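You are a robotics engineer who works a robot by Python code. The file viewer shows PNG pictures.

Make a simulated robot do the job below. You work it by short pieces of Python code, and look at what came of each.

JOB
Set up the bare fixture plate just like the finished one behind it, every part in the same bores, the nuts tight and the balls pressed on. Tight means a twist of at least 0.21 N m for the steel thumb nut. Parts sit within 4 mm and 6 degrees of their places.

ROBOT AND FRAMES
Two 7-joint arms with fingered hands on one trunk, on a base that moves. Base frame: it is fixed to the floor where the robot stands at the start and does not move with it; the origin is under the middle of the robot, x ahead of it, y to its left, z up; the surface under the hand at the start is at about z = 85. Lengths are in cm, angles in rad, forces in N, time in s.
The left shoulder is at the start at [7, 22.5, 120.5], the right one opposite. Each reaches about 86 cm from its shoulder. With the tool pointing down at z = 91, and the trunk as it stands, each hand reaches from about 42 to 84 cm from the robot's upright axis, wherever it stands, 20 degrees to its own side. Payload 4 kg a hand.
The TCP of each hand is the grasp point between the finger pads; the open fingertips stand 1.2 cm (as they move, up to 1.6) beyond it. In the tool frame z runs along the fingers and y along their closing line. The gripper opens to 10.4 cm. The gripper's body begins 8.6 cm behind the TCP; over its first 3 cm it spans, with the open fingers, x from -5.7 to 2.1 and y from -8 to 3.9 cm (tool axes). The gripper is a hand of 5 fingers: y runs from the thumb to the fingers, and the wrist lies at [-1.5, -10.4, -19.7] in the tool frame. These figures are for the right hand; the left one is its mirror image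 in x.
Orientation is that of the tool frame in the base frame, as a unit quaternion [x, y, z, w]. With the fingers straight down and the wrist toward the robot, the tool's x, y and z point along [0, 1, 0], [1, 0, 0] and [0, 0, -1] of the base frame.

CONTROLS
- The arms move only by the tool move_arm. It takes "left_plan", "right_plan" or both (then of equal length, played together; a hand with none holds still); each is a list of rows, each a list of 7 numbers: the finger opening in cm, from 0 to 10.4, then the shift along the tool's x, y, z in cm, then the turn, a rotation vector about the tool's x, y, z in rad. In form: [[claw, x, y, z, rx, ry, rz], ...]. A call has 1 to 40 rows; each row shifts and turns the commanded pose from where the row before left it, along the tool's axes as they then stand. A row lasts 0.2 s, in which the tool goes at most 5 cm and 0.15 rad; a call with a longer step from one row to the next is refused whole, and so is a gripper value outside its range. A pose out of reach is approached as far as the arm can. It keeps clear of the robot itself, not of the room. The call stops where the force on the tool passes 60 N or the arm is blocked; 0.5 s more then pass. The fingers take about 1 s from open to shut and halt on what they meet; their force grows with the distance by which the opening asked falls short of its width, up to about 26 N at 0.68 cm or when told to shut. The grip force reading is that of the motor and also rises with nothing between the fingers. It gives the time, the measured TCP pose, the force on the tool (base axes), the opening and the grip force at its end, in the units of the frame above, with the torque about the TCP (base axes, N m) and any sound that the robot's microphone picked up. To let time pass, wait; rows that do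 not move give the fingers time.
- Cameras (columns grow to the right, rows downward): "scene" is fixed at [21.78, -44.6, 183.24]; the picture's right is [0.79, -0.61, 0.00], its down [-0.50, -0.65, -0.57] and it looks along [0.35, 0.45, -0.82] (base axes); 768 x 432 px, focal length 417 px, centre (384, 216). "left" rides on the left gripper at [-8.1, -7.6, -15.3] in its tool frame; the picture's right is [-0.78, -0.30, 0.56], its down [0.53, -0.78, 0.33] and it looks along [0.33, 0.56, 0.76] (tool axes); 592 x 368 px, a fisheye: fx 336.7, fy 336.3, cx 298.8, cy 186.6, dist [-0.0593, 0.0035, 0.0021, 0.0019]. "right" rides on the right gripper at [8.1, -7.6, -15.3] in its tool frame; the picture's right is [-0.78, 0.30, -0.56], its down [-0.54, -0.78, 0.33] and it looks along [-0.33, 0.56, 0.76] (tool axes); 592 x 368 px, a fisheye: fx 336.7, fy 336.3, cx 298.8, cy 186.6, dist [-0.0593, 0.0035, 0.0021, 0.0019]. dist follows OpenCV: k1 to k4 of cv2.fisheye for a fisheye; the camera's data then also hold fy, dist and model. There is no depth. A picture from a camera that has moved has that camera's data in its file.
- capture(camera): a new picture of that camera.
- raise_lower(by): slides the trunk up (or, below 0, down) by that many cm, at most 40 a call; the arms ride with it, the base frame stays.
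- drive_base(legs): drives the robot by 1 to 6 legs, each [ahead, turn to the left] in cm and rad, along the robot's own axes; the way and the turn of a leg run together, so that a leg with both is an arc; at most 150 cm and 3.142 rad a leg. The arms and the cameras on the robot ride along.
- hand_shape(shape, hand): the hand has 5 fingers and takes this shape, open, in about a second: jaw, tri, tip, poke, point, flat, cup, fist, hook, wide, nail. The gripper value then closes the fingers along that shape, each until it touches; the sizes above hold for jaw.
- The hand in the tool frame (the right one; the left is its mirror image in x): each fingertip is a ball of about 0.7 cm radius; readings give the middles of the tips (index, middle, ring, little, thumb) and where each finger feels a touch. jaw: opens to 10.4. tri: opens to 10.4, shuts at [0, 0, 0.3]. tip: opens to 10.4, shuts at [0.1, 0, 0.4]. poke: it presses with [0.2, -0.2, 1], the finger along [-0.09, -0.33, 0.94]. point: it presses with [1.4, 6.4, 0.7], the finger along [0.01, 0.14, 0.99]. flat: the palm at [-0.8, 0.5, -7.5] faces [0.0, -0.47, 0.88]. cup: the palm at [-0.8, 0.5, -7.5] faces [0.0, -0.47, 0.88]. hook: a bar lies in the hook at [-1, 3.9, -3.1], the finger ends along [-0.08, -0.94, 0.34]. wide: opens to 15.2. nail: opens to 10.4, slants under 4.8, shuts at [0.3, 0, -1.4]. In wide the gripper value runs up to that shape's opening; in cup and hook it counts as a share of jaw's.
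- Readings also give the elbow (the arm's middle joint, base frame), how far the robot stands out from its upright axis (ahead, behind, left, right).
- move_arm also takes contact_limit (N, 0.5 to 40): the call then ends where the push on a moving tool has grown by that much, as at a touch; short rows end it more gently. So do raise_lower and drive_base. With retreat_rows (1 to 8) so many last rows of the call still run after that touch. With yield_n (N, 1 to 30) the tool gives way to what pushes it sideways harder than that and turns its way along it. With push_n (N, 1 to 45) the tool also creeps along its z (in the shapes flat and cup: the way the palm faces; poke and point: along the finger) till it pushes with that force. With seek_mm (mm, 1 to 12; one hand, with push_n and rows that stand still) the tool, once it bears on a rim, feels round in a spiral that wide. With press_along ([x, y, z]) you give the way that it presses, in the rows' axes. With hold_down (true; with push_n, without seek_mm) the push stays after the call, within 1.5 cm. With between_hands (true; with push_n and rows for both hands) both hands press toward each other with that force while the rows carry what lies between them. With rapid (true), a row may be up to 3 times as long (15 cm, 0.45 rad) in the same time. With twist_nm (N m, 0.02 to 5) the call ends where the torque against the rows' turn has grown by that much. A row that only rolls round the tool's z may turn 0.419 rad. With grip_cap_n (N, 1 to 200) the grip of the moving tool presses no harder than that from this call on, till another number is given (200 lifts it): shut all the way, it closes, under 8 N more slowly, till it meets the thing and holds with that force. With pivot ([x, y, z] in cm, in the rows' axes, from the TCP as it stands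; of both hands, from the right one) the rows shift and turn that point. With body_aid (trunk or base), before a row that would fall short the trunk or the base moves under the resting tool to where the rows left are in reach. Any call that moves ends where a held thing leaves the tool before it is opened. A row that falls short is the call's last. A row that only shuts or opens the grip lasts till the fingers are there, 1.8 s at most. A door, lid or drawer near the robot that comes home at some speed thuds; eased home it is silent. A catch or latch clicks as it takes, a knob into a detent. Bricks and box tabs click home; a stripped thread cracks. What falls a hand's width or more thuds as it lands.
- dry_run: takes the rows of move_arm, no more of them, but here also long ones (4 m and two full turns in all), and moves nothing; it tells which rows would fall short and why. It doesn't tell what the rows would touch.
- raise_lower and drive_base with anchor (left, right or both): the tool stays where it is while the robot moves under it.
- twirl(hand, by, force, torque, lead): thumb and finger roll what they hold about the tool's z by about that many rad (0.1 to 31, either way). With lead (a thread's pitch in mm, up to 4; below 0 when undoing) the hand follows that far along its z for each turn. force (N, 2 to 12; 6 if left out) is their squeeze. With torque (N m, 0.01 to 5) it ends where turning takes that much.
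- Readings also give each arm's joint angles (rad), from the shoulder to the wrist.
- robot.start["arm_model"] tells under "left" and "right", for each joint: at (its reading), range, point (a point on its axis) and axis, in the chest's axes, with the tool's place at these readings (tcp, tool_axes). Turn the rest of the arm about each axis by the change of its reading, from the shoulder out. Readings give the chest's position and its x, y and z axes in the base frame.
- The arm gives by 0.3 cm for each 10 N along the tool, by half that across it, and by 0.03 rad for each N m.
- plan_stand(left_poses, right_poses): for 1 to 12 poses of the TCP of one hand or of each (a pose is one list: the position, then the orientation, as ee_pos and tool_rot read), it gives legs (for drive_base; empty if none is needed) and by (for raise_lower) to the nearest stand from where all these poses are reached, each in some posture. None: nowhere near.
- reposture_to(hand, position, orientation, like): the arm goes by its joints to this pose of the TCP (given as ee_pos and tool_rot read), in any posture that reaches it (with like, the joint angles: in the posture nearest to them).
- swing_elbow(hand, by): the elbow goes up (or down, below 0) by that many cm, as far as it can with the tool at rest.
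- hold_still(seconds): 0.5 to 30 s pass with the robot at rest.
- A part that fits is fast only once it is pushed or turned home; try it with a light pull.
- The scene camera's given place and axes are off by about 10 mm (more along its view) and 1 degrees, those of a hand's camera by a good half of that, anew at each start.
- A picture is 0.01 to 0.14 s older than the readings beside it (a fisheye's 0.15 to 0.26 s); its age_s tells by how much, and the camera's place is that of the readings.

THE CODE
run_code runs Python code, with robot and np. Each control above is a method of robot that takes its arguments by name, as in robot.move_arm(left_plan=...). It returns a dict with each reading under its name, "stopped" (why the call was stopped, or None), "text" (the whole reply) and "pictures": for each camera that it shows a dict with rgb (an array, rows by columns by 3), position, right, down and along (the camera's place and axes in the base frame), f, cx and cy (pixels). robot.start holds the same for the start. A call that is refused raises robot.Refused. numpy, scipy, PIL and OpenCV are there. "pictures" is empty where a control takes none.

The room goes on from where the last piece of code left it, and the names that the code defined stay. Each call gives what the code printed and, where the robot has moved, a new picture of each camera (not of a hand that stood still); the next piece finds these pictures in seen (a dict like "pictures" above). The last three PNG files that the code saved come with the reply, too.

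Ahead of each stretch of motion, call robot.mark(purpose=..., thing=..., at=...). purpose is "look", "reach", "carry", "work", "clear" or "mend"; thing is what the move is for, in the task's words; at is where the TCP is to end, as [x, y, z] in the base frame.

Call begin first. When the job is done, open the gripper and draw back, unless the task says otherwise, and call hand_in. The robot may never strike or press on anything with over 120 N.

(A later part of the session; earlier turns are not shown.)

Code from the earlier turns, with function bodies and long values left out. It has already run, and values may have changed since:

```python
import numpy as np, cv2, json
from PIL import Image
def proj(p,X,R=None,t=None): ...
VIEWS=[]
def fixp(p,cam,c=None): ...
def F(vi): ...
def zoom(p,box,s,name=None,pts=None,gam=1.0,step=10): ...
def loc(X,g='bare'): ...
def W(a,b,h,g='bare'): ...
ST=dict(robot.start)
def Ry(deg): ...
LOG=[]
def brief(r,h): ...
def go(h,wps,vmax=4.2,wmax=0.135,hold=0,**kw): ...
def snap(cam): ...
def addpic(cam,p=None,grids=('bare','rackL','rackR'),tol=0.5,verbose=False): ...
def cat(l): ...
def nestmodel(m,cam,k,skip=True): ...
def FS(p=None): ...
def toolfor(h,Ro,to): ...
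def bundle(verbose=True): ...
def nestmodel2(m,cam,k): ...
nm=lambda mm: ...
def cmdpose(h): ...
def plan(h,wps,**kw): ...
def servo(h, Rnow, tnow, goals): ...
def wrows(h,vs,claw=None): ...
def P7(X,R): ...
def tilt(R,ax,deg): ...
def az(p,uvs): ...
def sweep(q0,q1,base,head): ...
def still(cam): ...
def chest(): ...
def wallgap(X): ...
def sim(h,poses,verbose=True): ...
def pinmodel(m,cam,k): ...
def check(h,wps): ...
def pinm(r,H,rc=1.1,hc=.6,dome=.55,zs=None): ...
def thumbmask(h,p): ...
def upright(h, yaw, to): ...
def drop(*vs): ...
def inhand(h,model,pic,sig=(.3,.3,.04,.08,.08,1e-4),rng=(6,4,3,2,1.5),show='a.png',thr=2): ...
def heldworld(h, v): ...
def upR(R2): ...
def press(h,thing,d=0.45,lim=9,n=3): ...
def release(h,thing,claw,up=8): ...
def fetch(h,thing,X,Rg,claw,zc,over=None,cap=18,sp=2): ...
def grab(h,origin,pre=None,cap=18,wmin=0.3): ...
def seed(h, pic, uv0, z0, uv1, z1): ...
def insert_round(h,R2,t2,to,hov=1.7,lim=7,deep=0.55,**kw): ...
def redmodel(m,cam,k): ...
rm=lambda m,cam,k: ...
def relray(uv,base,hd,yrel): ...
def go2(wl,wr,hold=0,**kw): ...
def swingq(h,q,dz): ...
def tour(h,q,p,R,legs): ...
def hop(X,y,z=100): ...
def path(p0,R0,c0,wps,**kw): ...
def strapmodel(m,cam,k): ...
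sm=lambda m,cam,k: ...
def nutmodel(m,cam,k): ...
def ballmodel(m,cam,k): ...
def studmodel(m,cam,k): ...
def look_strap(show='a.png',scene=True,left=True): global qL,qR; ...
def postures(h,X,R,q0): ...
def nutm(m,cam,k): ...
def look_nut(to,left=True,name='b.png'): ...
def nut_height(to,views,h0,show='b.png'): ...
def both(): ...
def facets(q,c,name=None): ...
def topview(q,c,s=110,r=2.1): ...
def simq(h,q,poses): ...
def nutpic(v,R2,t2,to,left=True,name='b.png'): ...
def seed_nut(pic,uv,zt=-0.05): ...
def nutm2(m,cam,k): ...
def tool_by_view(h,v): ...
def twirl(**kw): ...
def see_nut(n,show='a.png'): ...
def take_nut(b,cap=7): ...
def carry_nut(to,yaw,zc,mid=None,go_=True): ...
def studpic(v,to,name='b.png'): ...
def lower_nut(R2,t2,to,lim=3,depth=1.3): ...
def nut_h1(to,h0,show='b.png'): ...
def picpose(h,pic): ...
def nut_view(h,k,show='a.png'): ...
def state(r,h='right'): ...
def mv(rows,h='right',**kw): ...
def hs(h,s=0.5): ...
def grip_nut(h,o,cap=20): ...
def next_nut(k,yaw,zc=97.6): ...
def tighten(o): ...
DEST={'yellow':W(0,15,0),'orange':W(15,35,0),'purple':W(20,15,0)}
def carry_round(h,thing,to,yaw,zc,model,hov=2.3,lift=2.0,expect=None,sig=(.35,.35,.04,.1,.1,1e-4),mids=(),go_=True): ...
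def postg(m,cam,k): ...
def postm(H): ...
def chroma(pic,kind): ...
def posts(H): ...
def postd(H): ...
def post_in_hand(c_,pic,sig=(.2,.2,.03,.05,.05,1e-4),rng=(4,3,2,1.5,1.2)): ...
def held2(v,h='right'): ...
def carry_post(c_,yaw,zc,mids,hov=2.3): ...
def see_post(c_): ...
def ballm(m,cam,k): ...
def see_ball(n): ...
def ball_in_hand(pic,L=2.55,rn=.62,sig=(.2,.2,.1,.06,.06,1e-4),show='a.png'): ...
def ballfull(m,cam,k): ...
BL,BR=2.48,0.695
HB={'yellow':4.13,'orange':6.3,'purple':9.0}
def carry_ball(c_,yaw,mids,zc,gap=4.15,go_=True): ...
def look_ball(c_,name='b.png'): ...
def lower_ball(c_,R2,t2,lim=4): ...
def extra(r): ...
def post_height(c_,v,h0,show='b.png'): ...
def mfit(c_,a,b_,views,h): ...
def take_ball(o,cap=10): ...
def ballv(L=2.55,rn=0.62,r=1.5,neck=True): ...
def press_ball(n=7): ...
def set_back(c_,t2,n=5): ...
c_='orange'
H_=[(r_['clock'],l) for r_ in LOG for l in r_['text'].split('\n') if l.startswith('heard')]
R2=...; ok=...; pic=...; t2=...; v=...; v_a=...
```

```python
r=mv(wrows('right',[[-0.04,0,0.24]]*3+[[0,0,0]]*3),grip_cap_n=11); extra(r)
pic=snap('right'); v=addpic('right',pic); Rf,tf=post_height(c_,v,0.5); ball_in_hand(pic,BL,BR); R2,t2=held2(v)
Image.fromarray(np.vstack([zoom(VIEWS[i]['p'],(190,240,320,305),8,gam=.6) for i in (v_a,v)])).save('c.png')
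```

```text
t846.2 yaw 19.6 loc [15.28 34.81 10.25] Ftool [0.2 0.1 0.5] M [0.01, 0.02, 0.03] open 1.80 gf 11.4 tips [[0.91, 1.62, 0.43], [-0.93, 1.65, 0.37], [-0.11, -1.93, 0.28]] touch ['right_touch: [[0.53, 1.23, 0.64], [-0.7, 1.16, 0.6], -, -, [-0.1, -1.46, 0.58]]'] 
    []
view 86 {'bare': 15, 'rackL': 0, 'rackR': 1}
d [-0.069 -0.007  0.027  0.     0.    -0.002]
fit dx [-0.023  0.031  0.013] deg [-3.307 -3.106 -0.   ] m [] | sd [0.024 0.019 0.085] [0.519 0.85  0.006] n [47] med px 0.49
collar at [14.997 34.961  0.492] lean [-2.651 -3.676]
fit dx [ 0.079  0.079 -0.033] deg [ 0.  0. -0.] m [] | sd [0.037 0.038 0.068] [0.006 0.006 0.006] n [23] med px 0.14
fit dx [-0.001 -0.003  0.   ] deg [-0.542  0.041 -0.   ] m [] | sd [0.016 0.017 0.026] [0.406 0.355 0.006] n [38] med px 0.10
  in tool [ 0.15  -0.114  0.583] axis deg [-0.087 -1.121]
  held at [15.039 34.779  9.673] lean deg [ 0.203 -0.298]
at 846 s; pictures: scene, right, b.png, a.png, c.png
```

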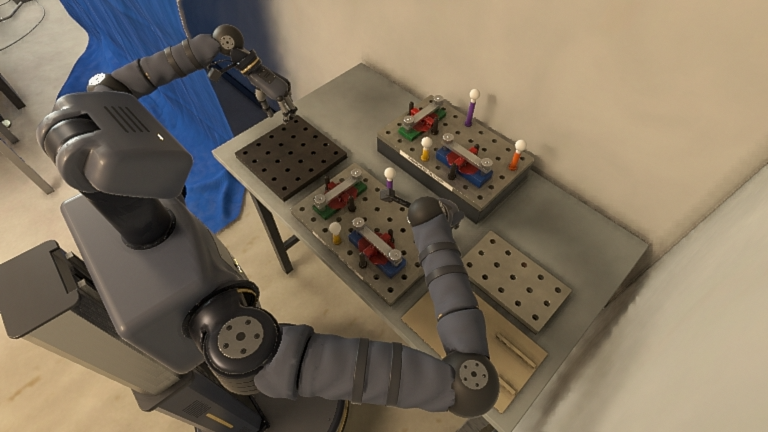

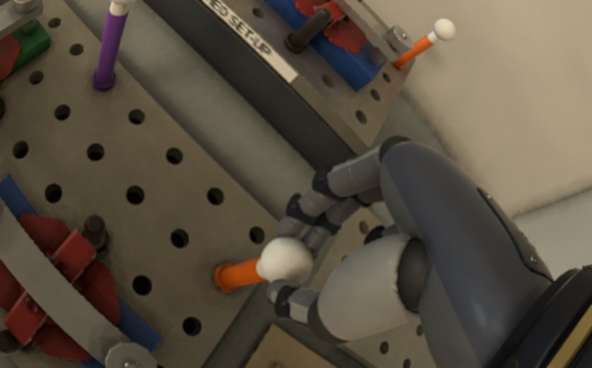

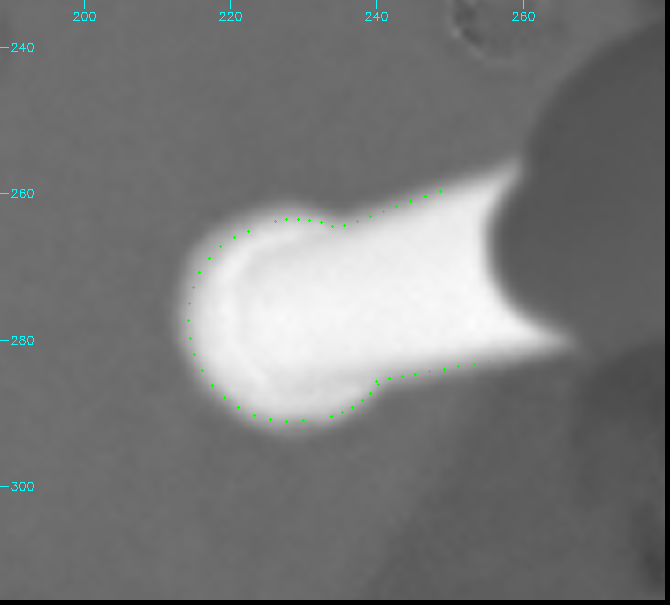

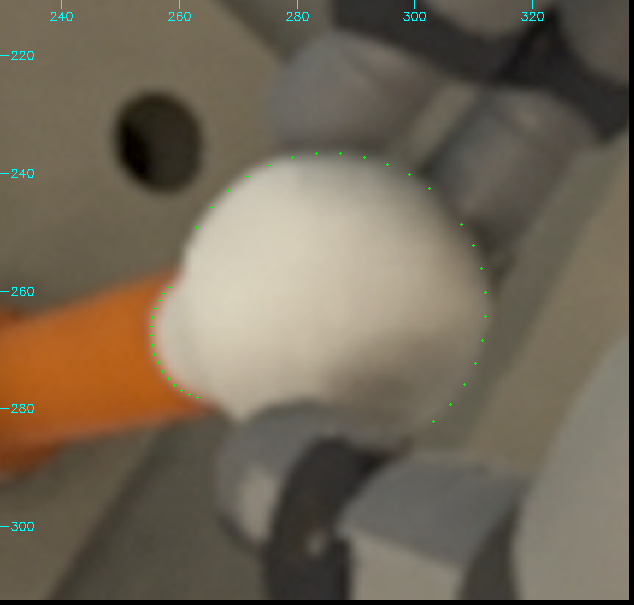

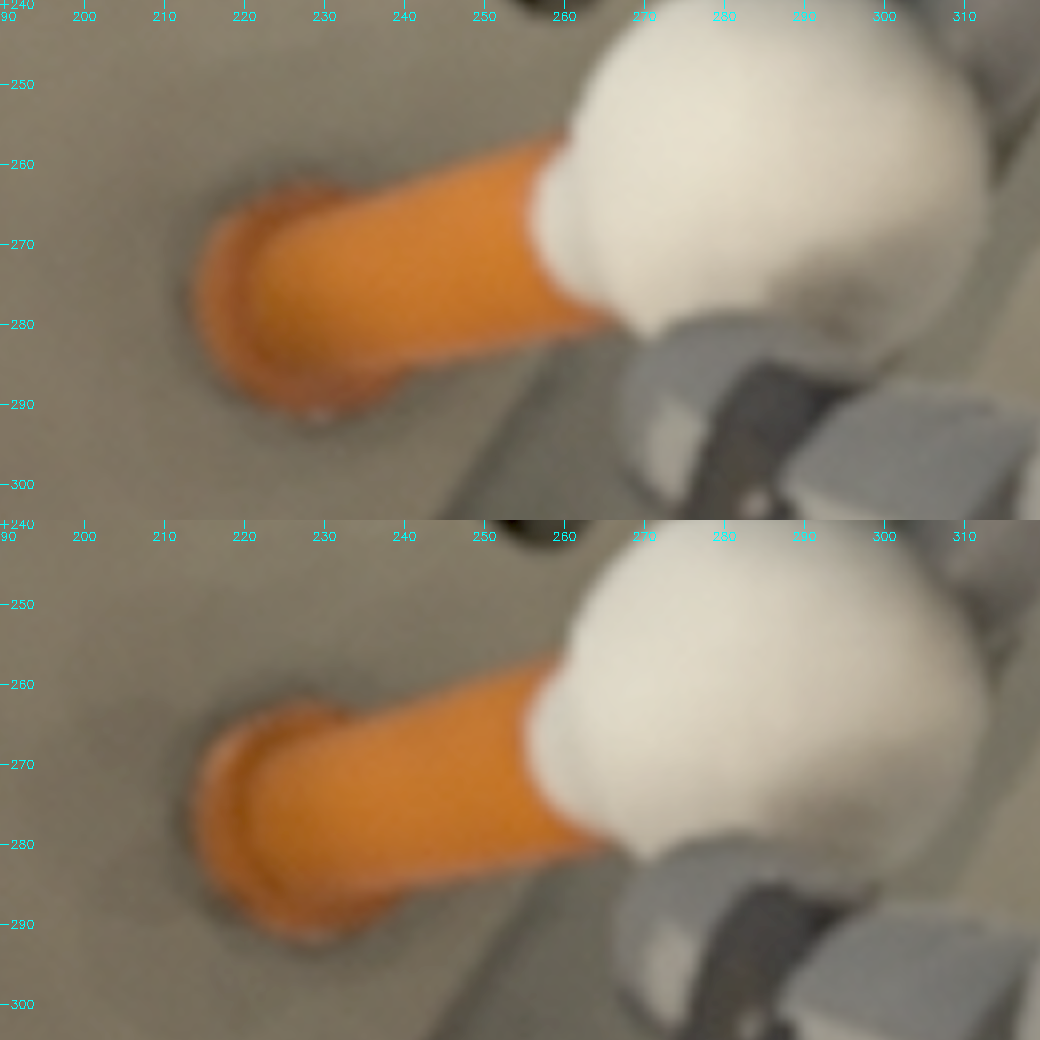

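```python
tf,t2=set_back(c_,t2,n=4)
if loc(t2)[2]<9.25:
    release('right','white ball',4.6)
    pc,Rc=cmdpose('right')
    for X,yaw in (([58,-20,108],0),([60,-20,108],-10),([60,-18,108],-20)):
        X=np.array(X,float); wp=[(np.r_[pc[:2],101.5],Rc,4.6,1.5),(X,Ry(yaw),6)]
        if check('right',wp): break
    else: raise Exception('no pose')
    robot.mark(purpose='clear',thing='fixture plate',at=X.tolist())
    r=go('right',wp,hold=3); print(ST['right_elbow'])
    Image.fromarray(zoom(snap('scene'),(280,75,560,315),5,step=1000)).save('a.png')
    Image.fromarray(cv2.resize(snap('right')['rgb'],None,fx=2.3,fy=2.3,interpolation=cv2.INTER_CUBIC)).save('b.png')
    Image.fromarray(cv2.resize(snap('left')['rgb'],None,fx=2.3,fy=2.3,interpolation=cv2.INTER_CUBIC)).save('c.png')
```

```text
t848.0 yaw 19.5 loc [15.22 35.01  9.84] Ftool [0.2 0.1 0.5] M [0.01, -0.01, -0.02] open 1.92 gf 10.9 tips [[0.91, 1.62, 0.43], [-0.93, 1.65, 0.37], [-0.11, -1.93, 0.28]] touch ['right_touch: [[0.61, 1.24, 0.66], [-0.63, 1.23, 0.61], -, -, [-0.03, -1.37, 0.4]]'] stopped in row 6 (right hand): the force on the tool changed by as much as was asked; the commanded pose now lies on the row's line, as far along as the tool got
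    ["stopped in row 6 (right hand): the force on the tool changed by as much as was asked; the commanded pose now lies on the row's line, as far along as the tool got"]
view 87 {'bare': 15, 'rackL': 0, 'rackR': 1}
d [ 0.019  0.105  0.011 -0.001 -0.     0.001]
fit dx [-0.063 -0.031  0.018] deg [-1.932 -2.531  0.   ] m [] | sd [0.025 0.016 0.078] [0.542 0.886 0.006] n [49] med px 0.26
collar at [14.945 35.018  0.099] lean [-2.26  -2.241]
fit dx [-0.071 -0.075  0.014] deg [-0.  0. -0.] m [] | sd [0.036 0.036 0.063] [0.006 0.006 0.006] n [24] med px 0.19
fit dx [-0.001 -0.001 -0.003] deg [-0.273 -0.113 -0.   ] m [] | sd [0.016 0.018 0.026] [0.432 0.355 0.006] n [39] med px 0.07
  in tool [ 0.079 -0.038  0.57 ] axis deg [-0.2   -1.394]
  held at [14.967 34.99   9.09 ] lean deg [-0.016  0.125]
right t849.5 pos [65.12 -7.94 96.88] loc [15.19 35.02  9.65] yaw 19.63 tilt [-1.29 -0.63] F [-0.4, 0.6, -0.6] M [0.03, 0.01, 0.0] open 4.60 gf 0.0  right joints allow a turn about the tool's z of: [2.443, -3.316]
end q [ 1.68  1.26 -1.42  2.24  1.21 -1.41  1.02] elbow [ 30.1 -46.5 121.8] min wall gap elbow 10.1 wrist 32.6 err 0.00
7 rows: every row is in reach
end q [ 1.68  1.17 -1.43  2.18  1.14 -1.51  1.2 ] elbow [ 32.7 -45.2 122.1] min wall gap elbow 11.0 wrist 34.2 err 0.00
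8 rows: every row is in reach
right t851.9 pos [ 59.98 -20.05 108.05] loc [ 8.54 46.36 20.82] yaw -9.98 tilt [0.09 0.07] F [-0.6, 0.4, -0.1] M [0.02, -0.03, 0.03] open 5.90 gf 0.1  right joints allow a turn about the tool's z of: [2.094, -3.84]
[32.91, -45.38, 121.98]
at 852 s; pictures: scene, right, a.png, b.png, c.png
```

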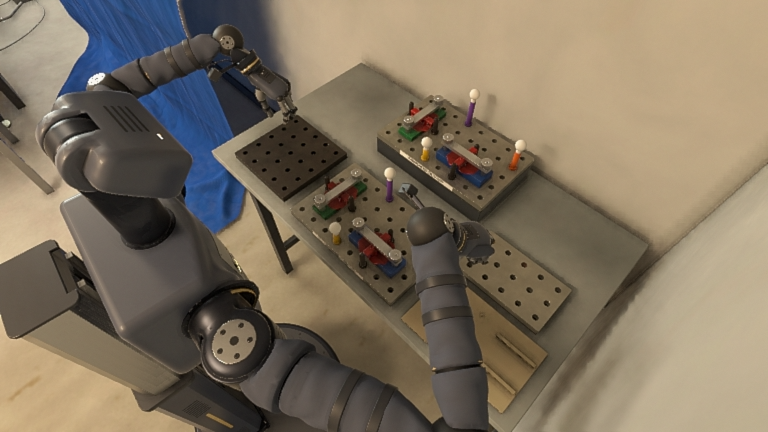

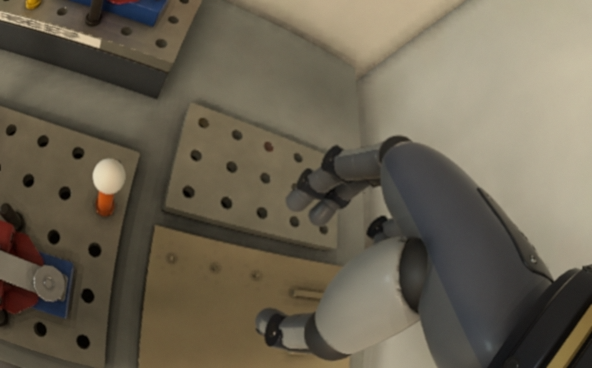

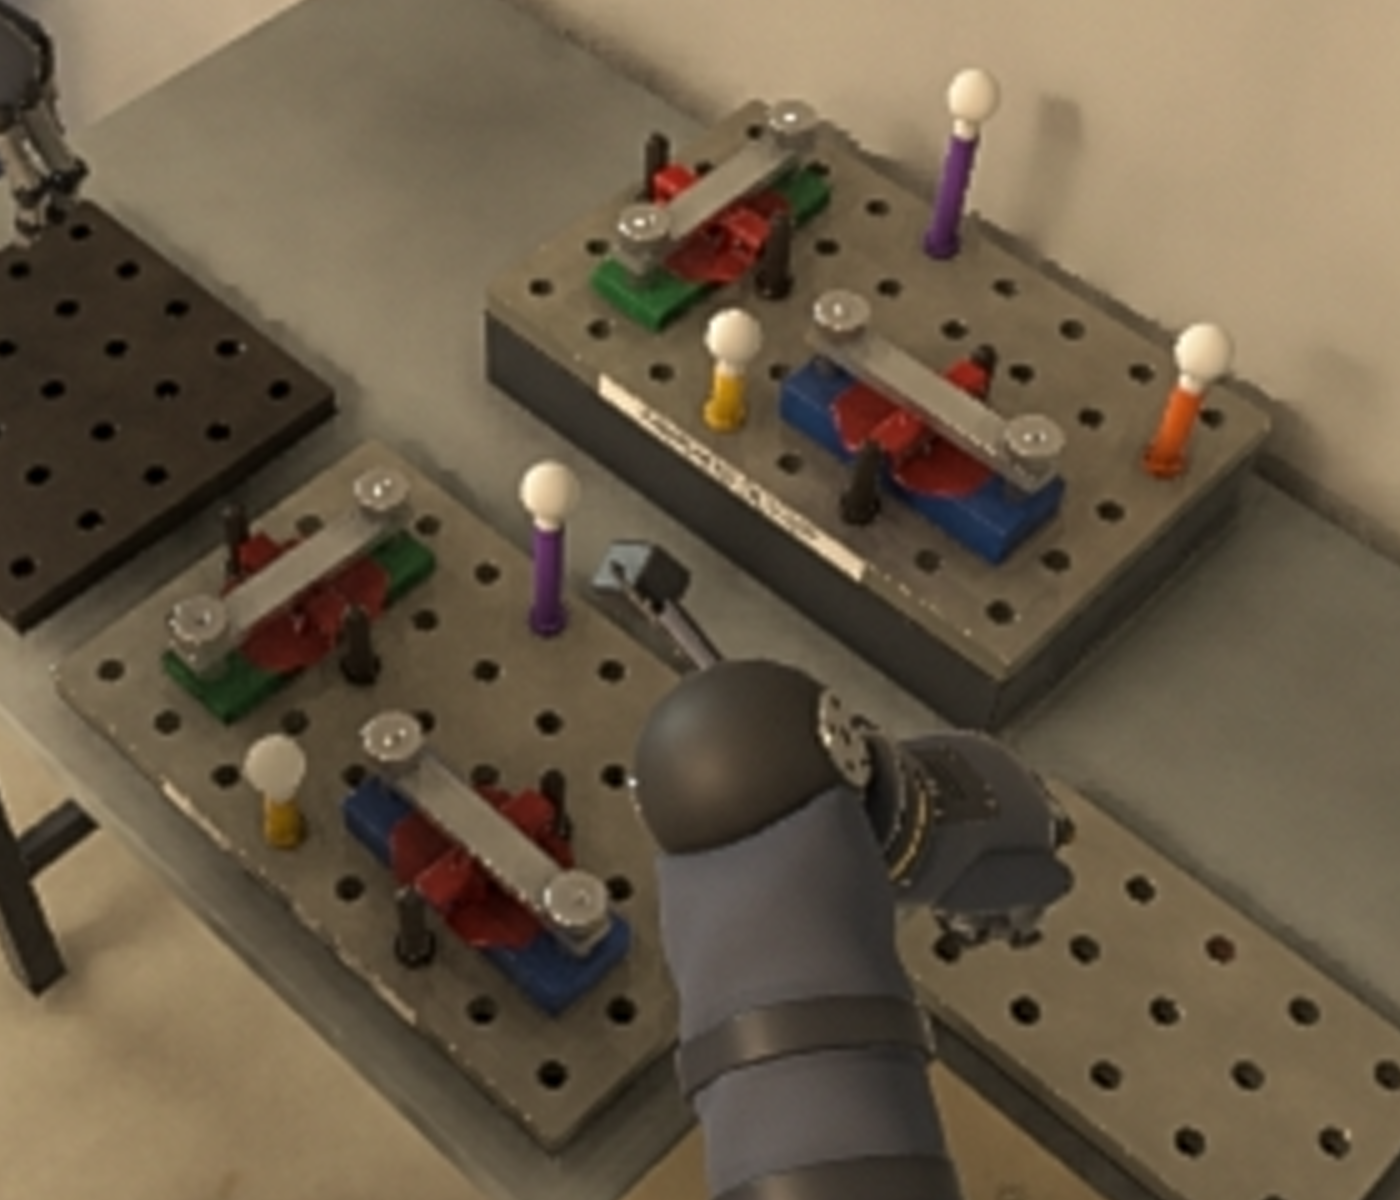

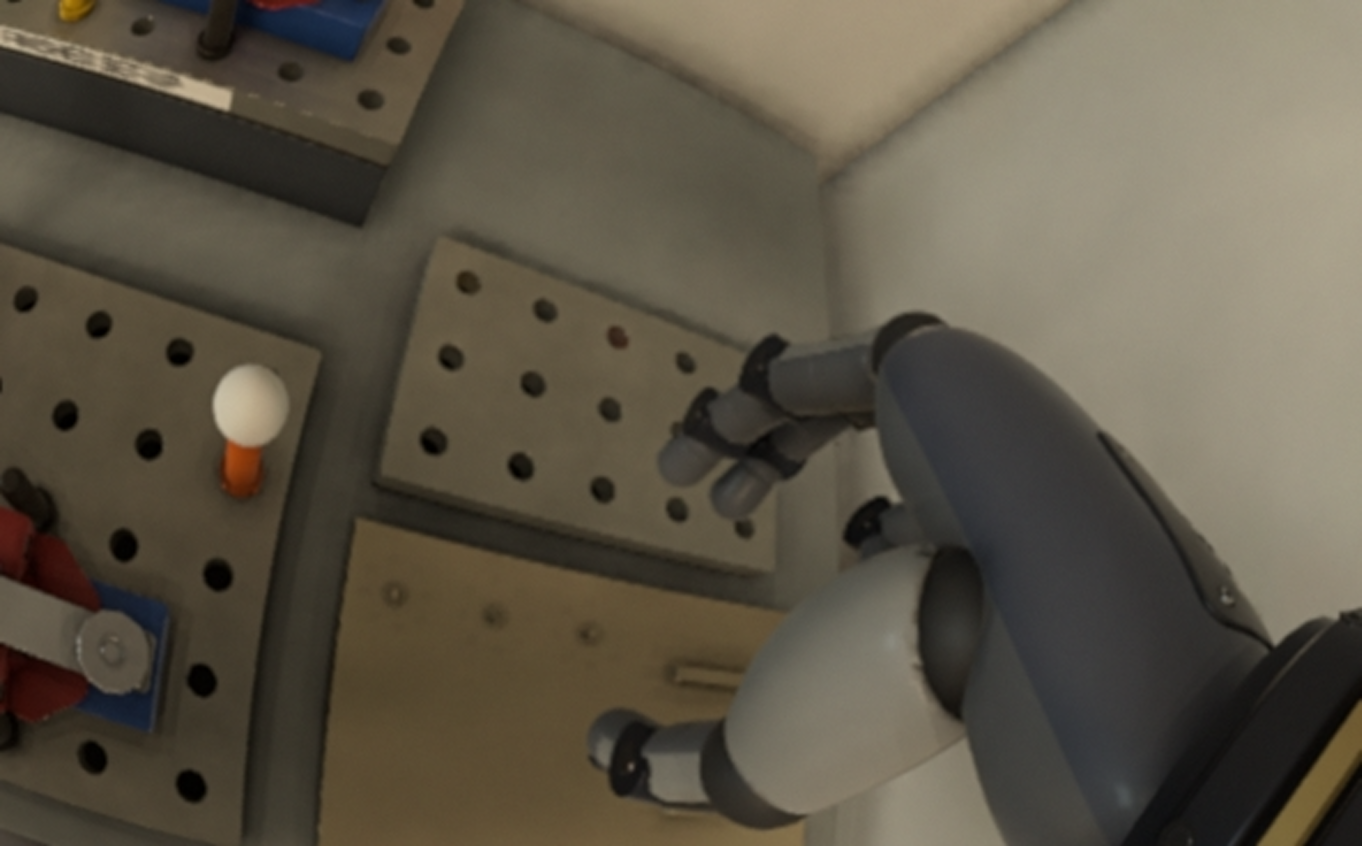

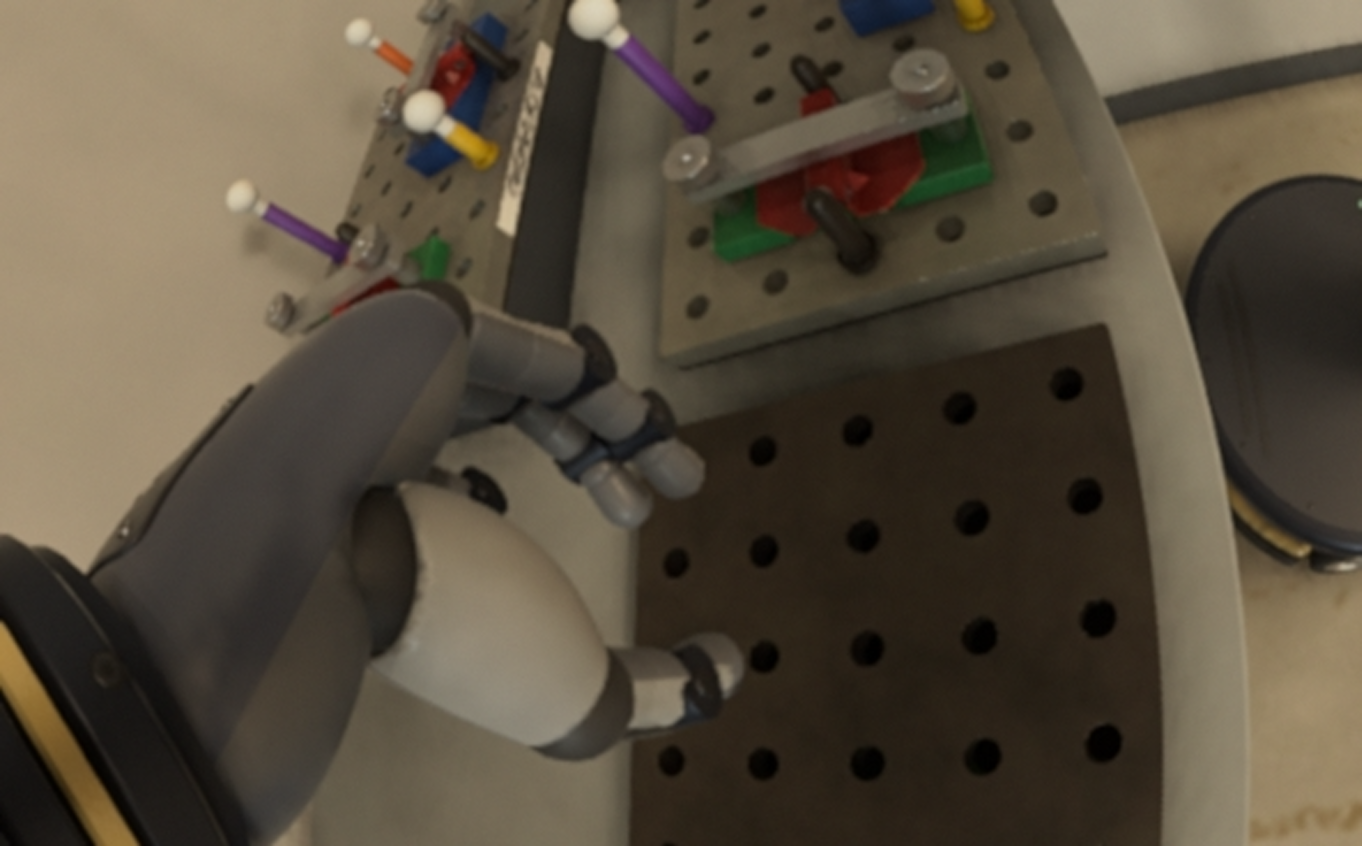

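```python
acc=np.mean([snap('scene')['rgb'].astype(float) for _ in range(6)],0); ps=dict(snap('scene')); ps['rgb']=acc.astype(np.uint8); q=fixp(ps,'scene')
marks=[(0,15,6.6),(20,15,11.5),(15,35,9.0),(0,15,0),(20,15,0),(15,35,0),(3.4,5,6.2),(16.6,5,6.2),(5,18.4,7.45),(5,31.6,7.45),(10,0,0),(10,10,0),(10,25,0),(0,25,0)]
ims=[]
for g,box in (('bare',(285,160,465,310)),('model',(370,80,550,230))):
    im=zoom(q,box,4.4,step=1000,gam=.8)
    for u,v_ in proj(q,np.array([W(*m,g) for m in marks])):
        cv2.drawMarker(im,(int(round((u-box[0]+.5)*4.4-.5)),int(round((v_-box[1]+.5)*4.4-.5))),(0,255,0),cv2.MARKER_CROSS,7,1)
    ims.append(im)
Image.fromarray(np.hstack(ims)).save('a.png')
def crop(i,X,r,s):
    q=F(i); u=proj(q,[X])[0]; return zoom(q,(int(u[0])-r,int(u[1])-r,int(u[0])+r,int(u[1])+r),s,gam=.65,step=1000)[:500,:500]
def best(X,ids):
    o=[]
    for i in ids:
        q=F(i); u=proj(q,[X])[0]; d=q['position']-X
        o.append((i,u.round(),round(np.degrees(np.arctan2(d[1],d[0]))),round(np.degrees(np.arccos(d[2]/np.linalg.norm(d)))),round(np.linalg.norm(d))))
    return o
Image.fromarray(np.hstack([crop(61,W(10,5,3),62,4.04),crop(78,W(10,5,3),84,2.98),crop(78,W(10,5,3,'model'),62,4.04)])).save('b.png')
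Image.fromarray(np.hstack([crop(58,W(5,25,4),100,2.5),crop(83,W(5,25,4,'model'),50,5),crop(60,W(5,25,4,'model'),50,5)])).save('c.png')
```

```text
at 852 s; pictures: a.png, b.png, c.png
```

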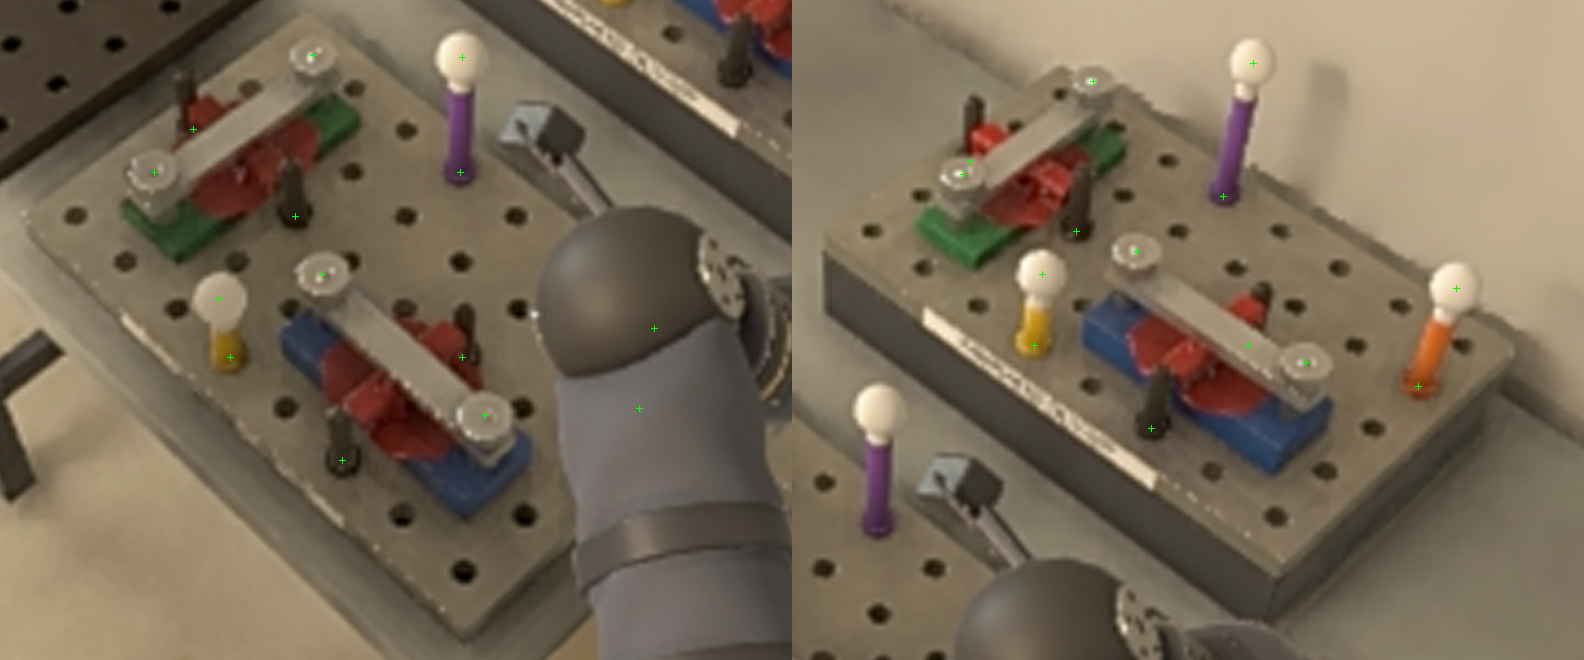

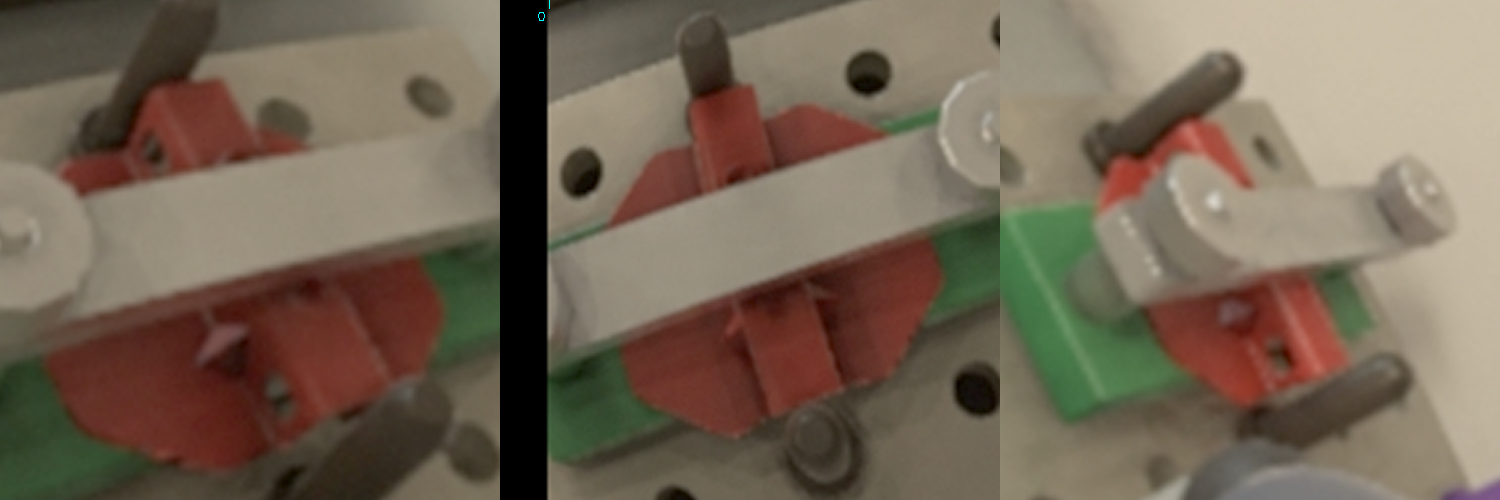

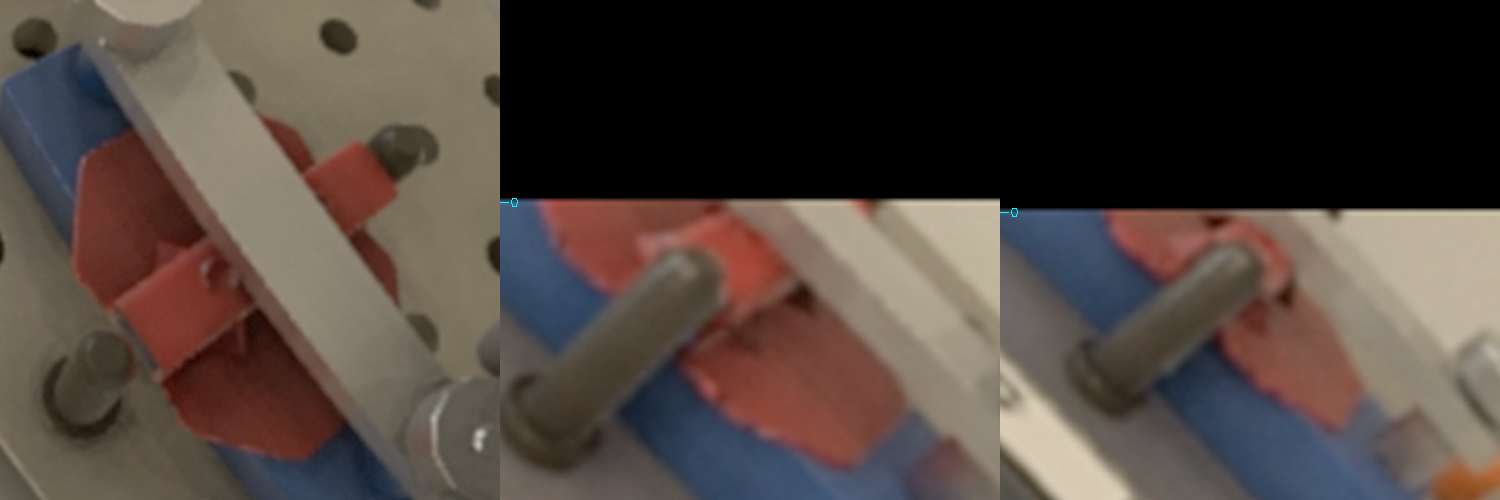

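Request:
hand_in()

```text
Handed in.
```

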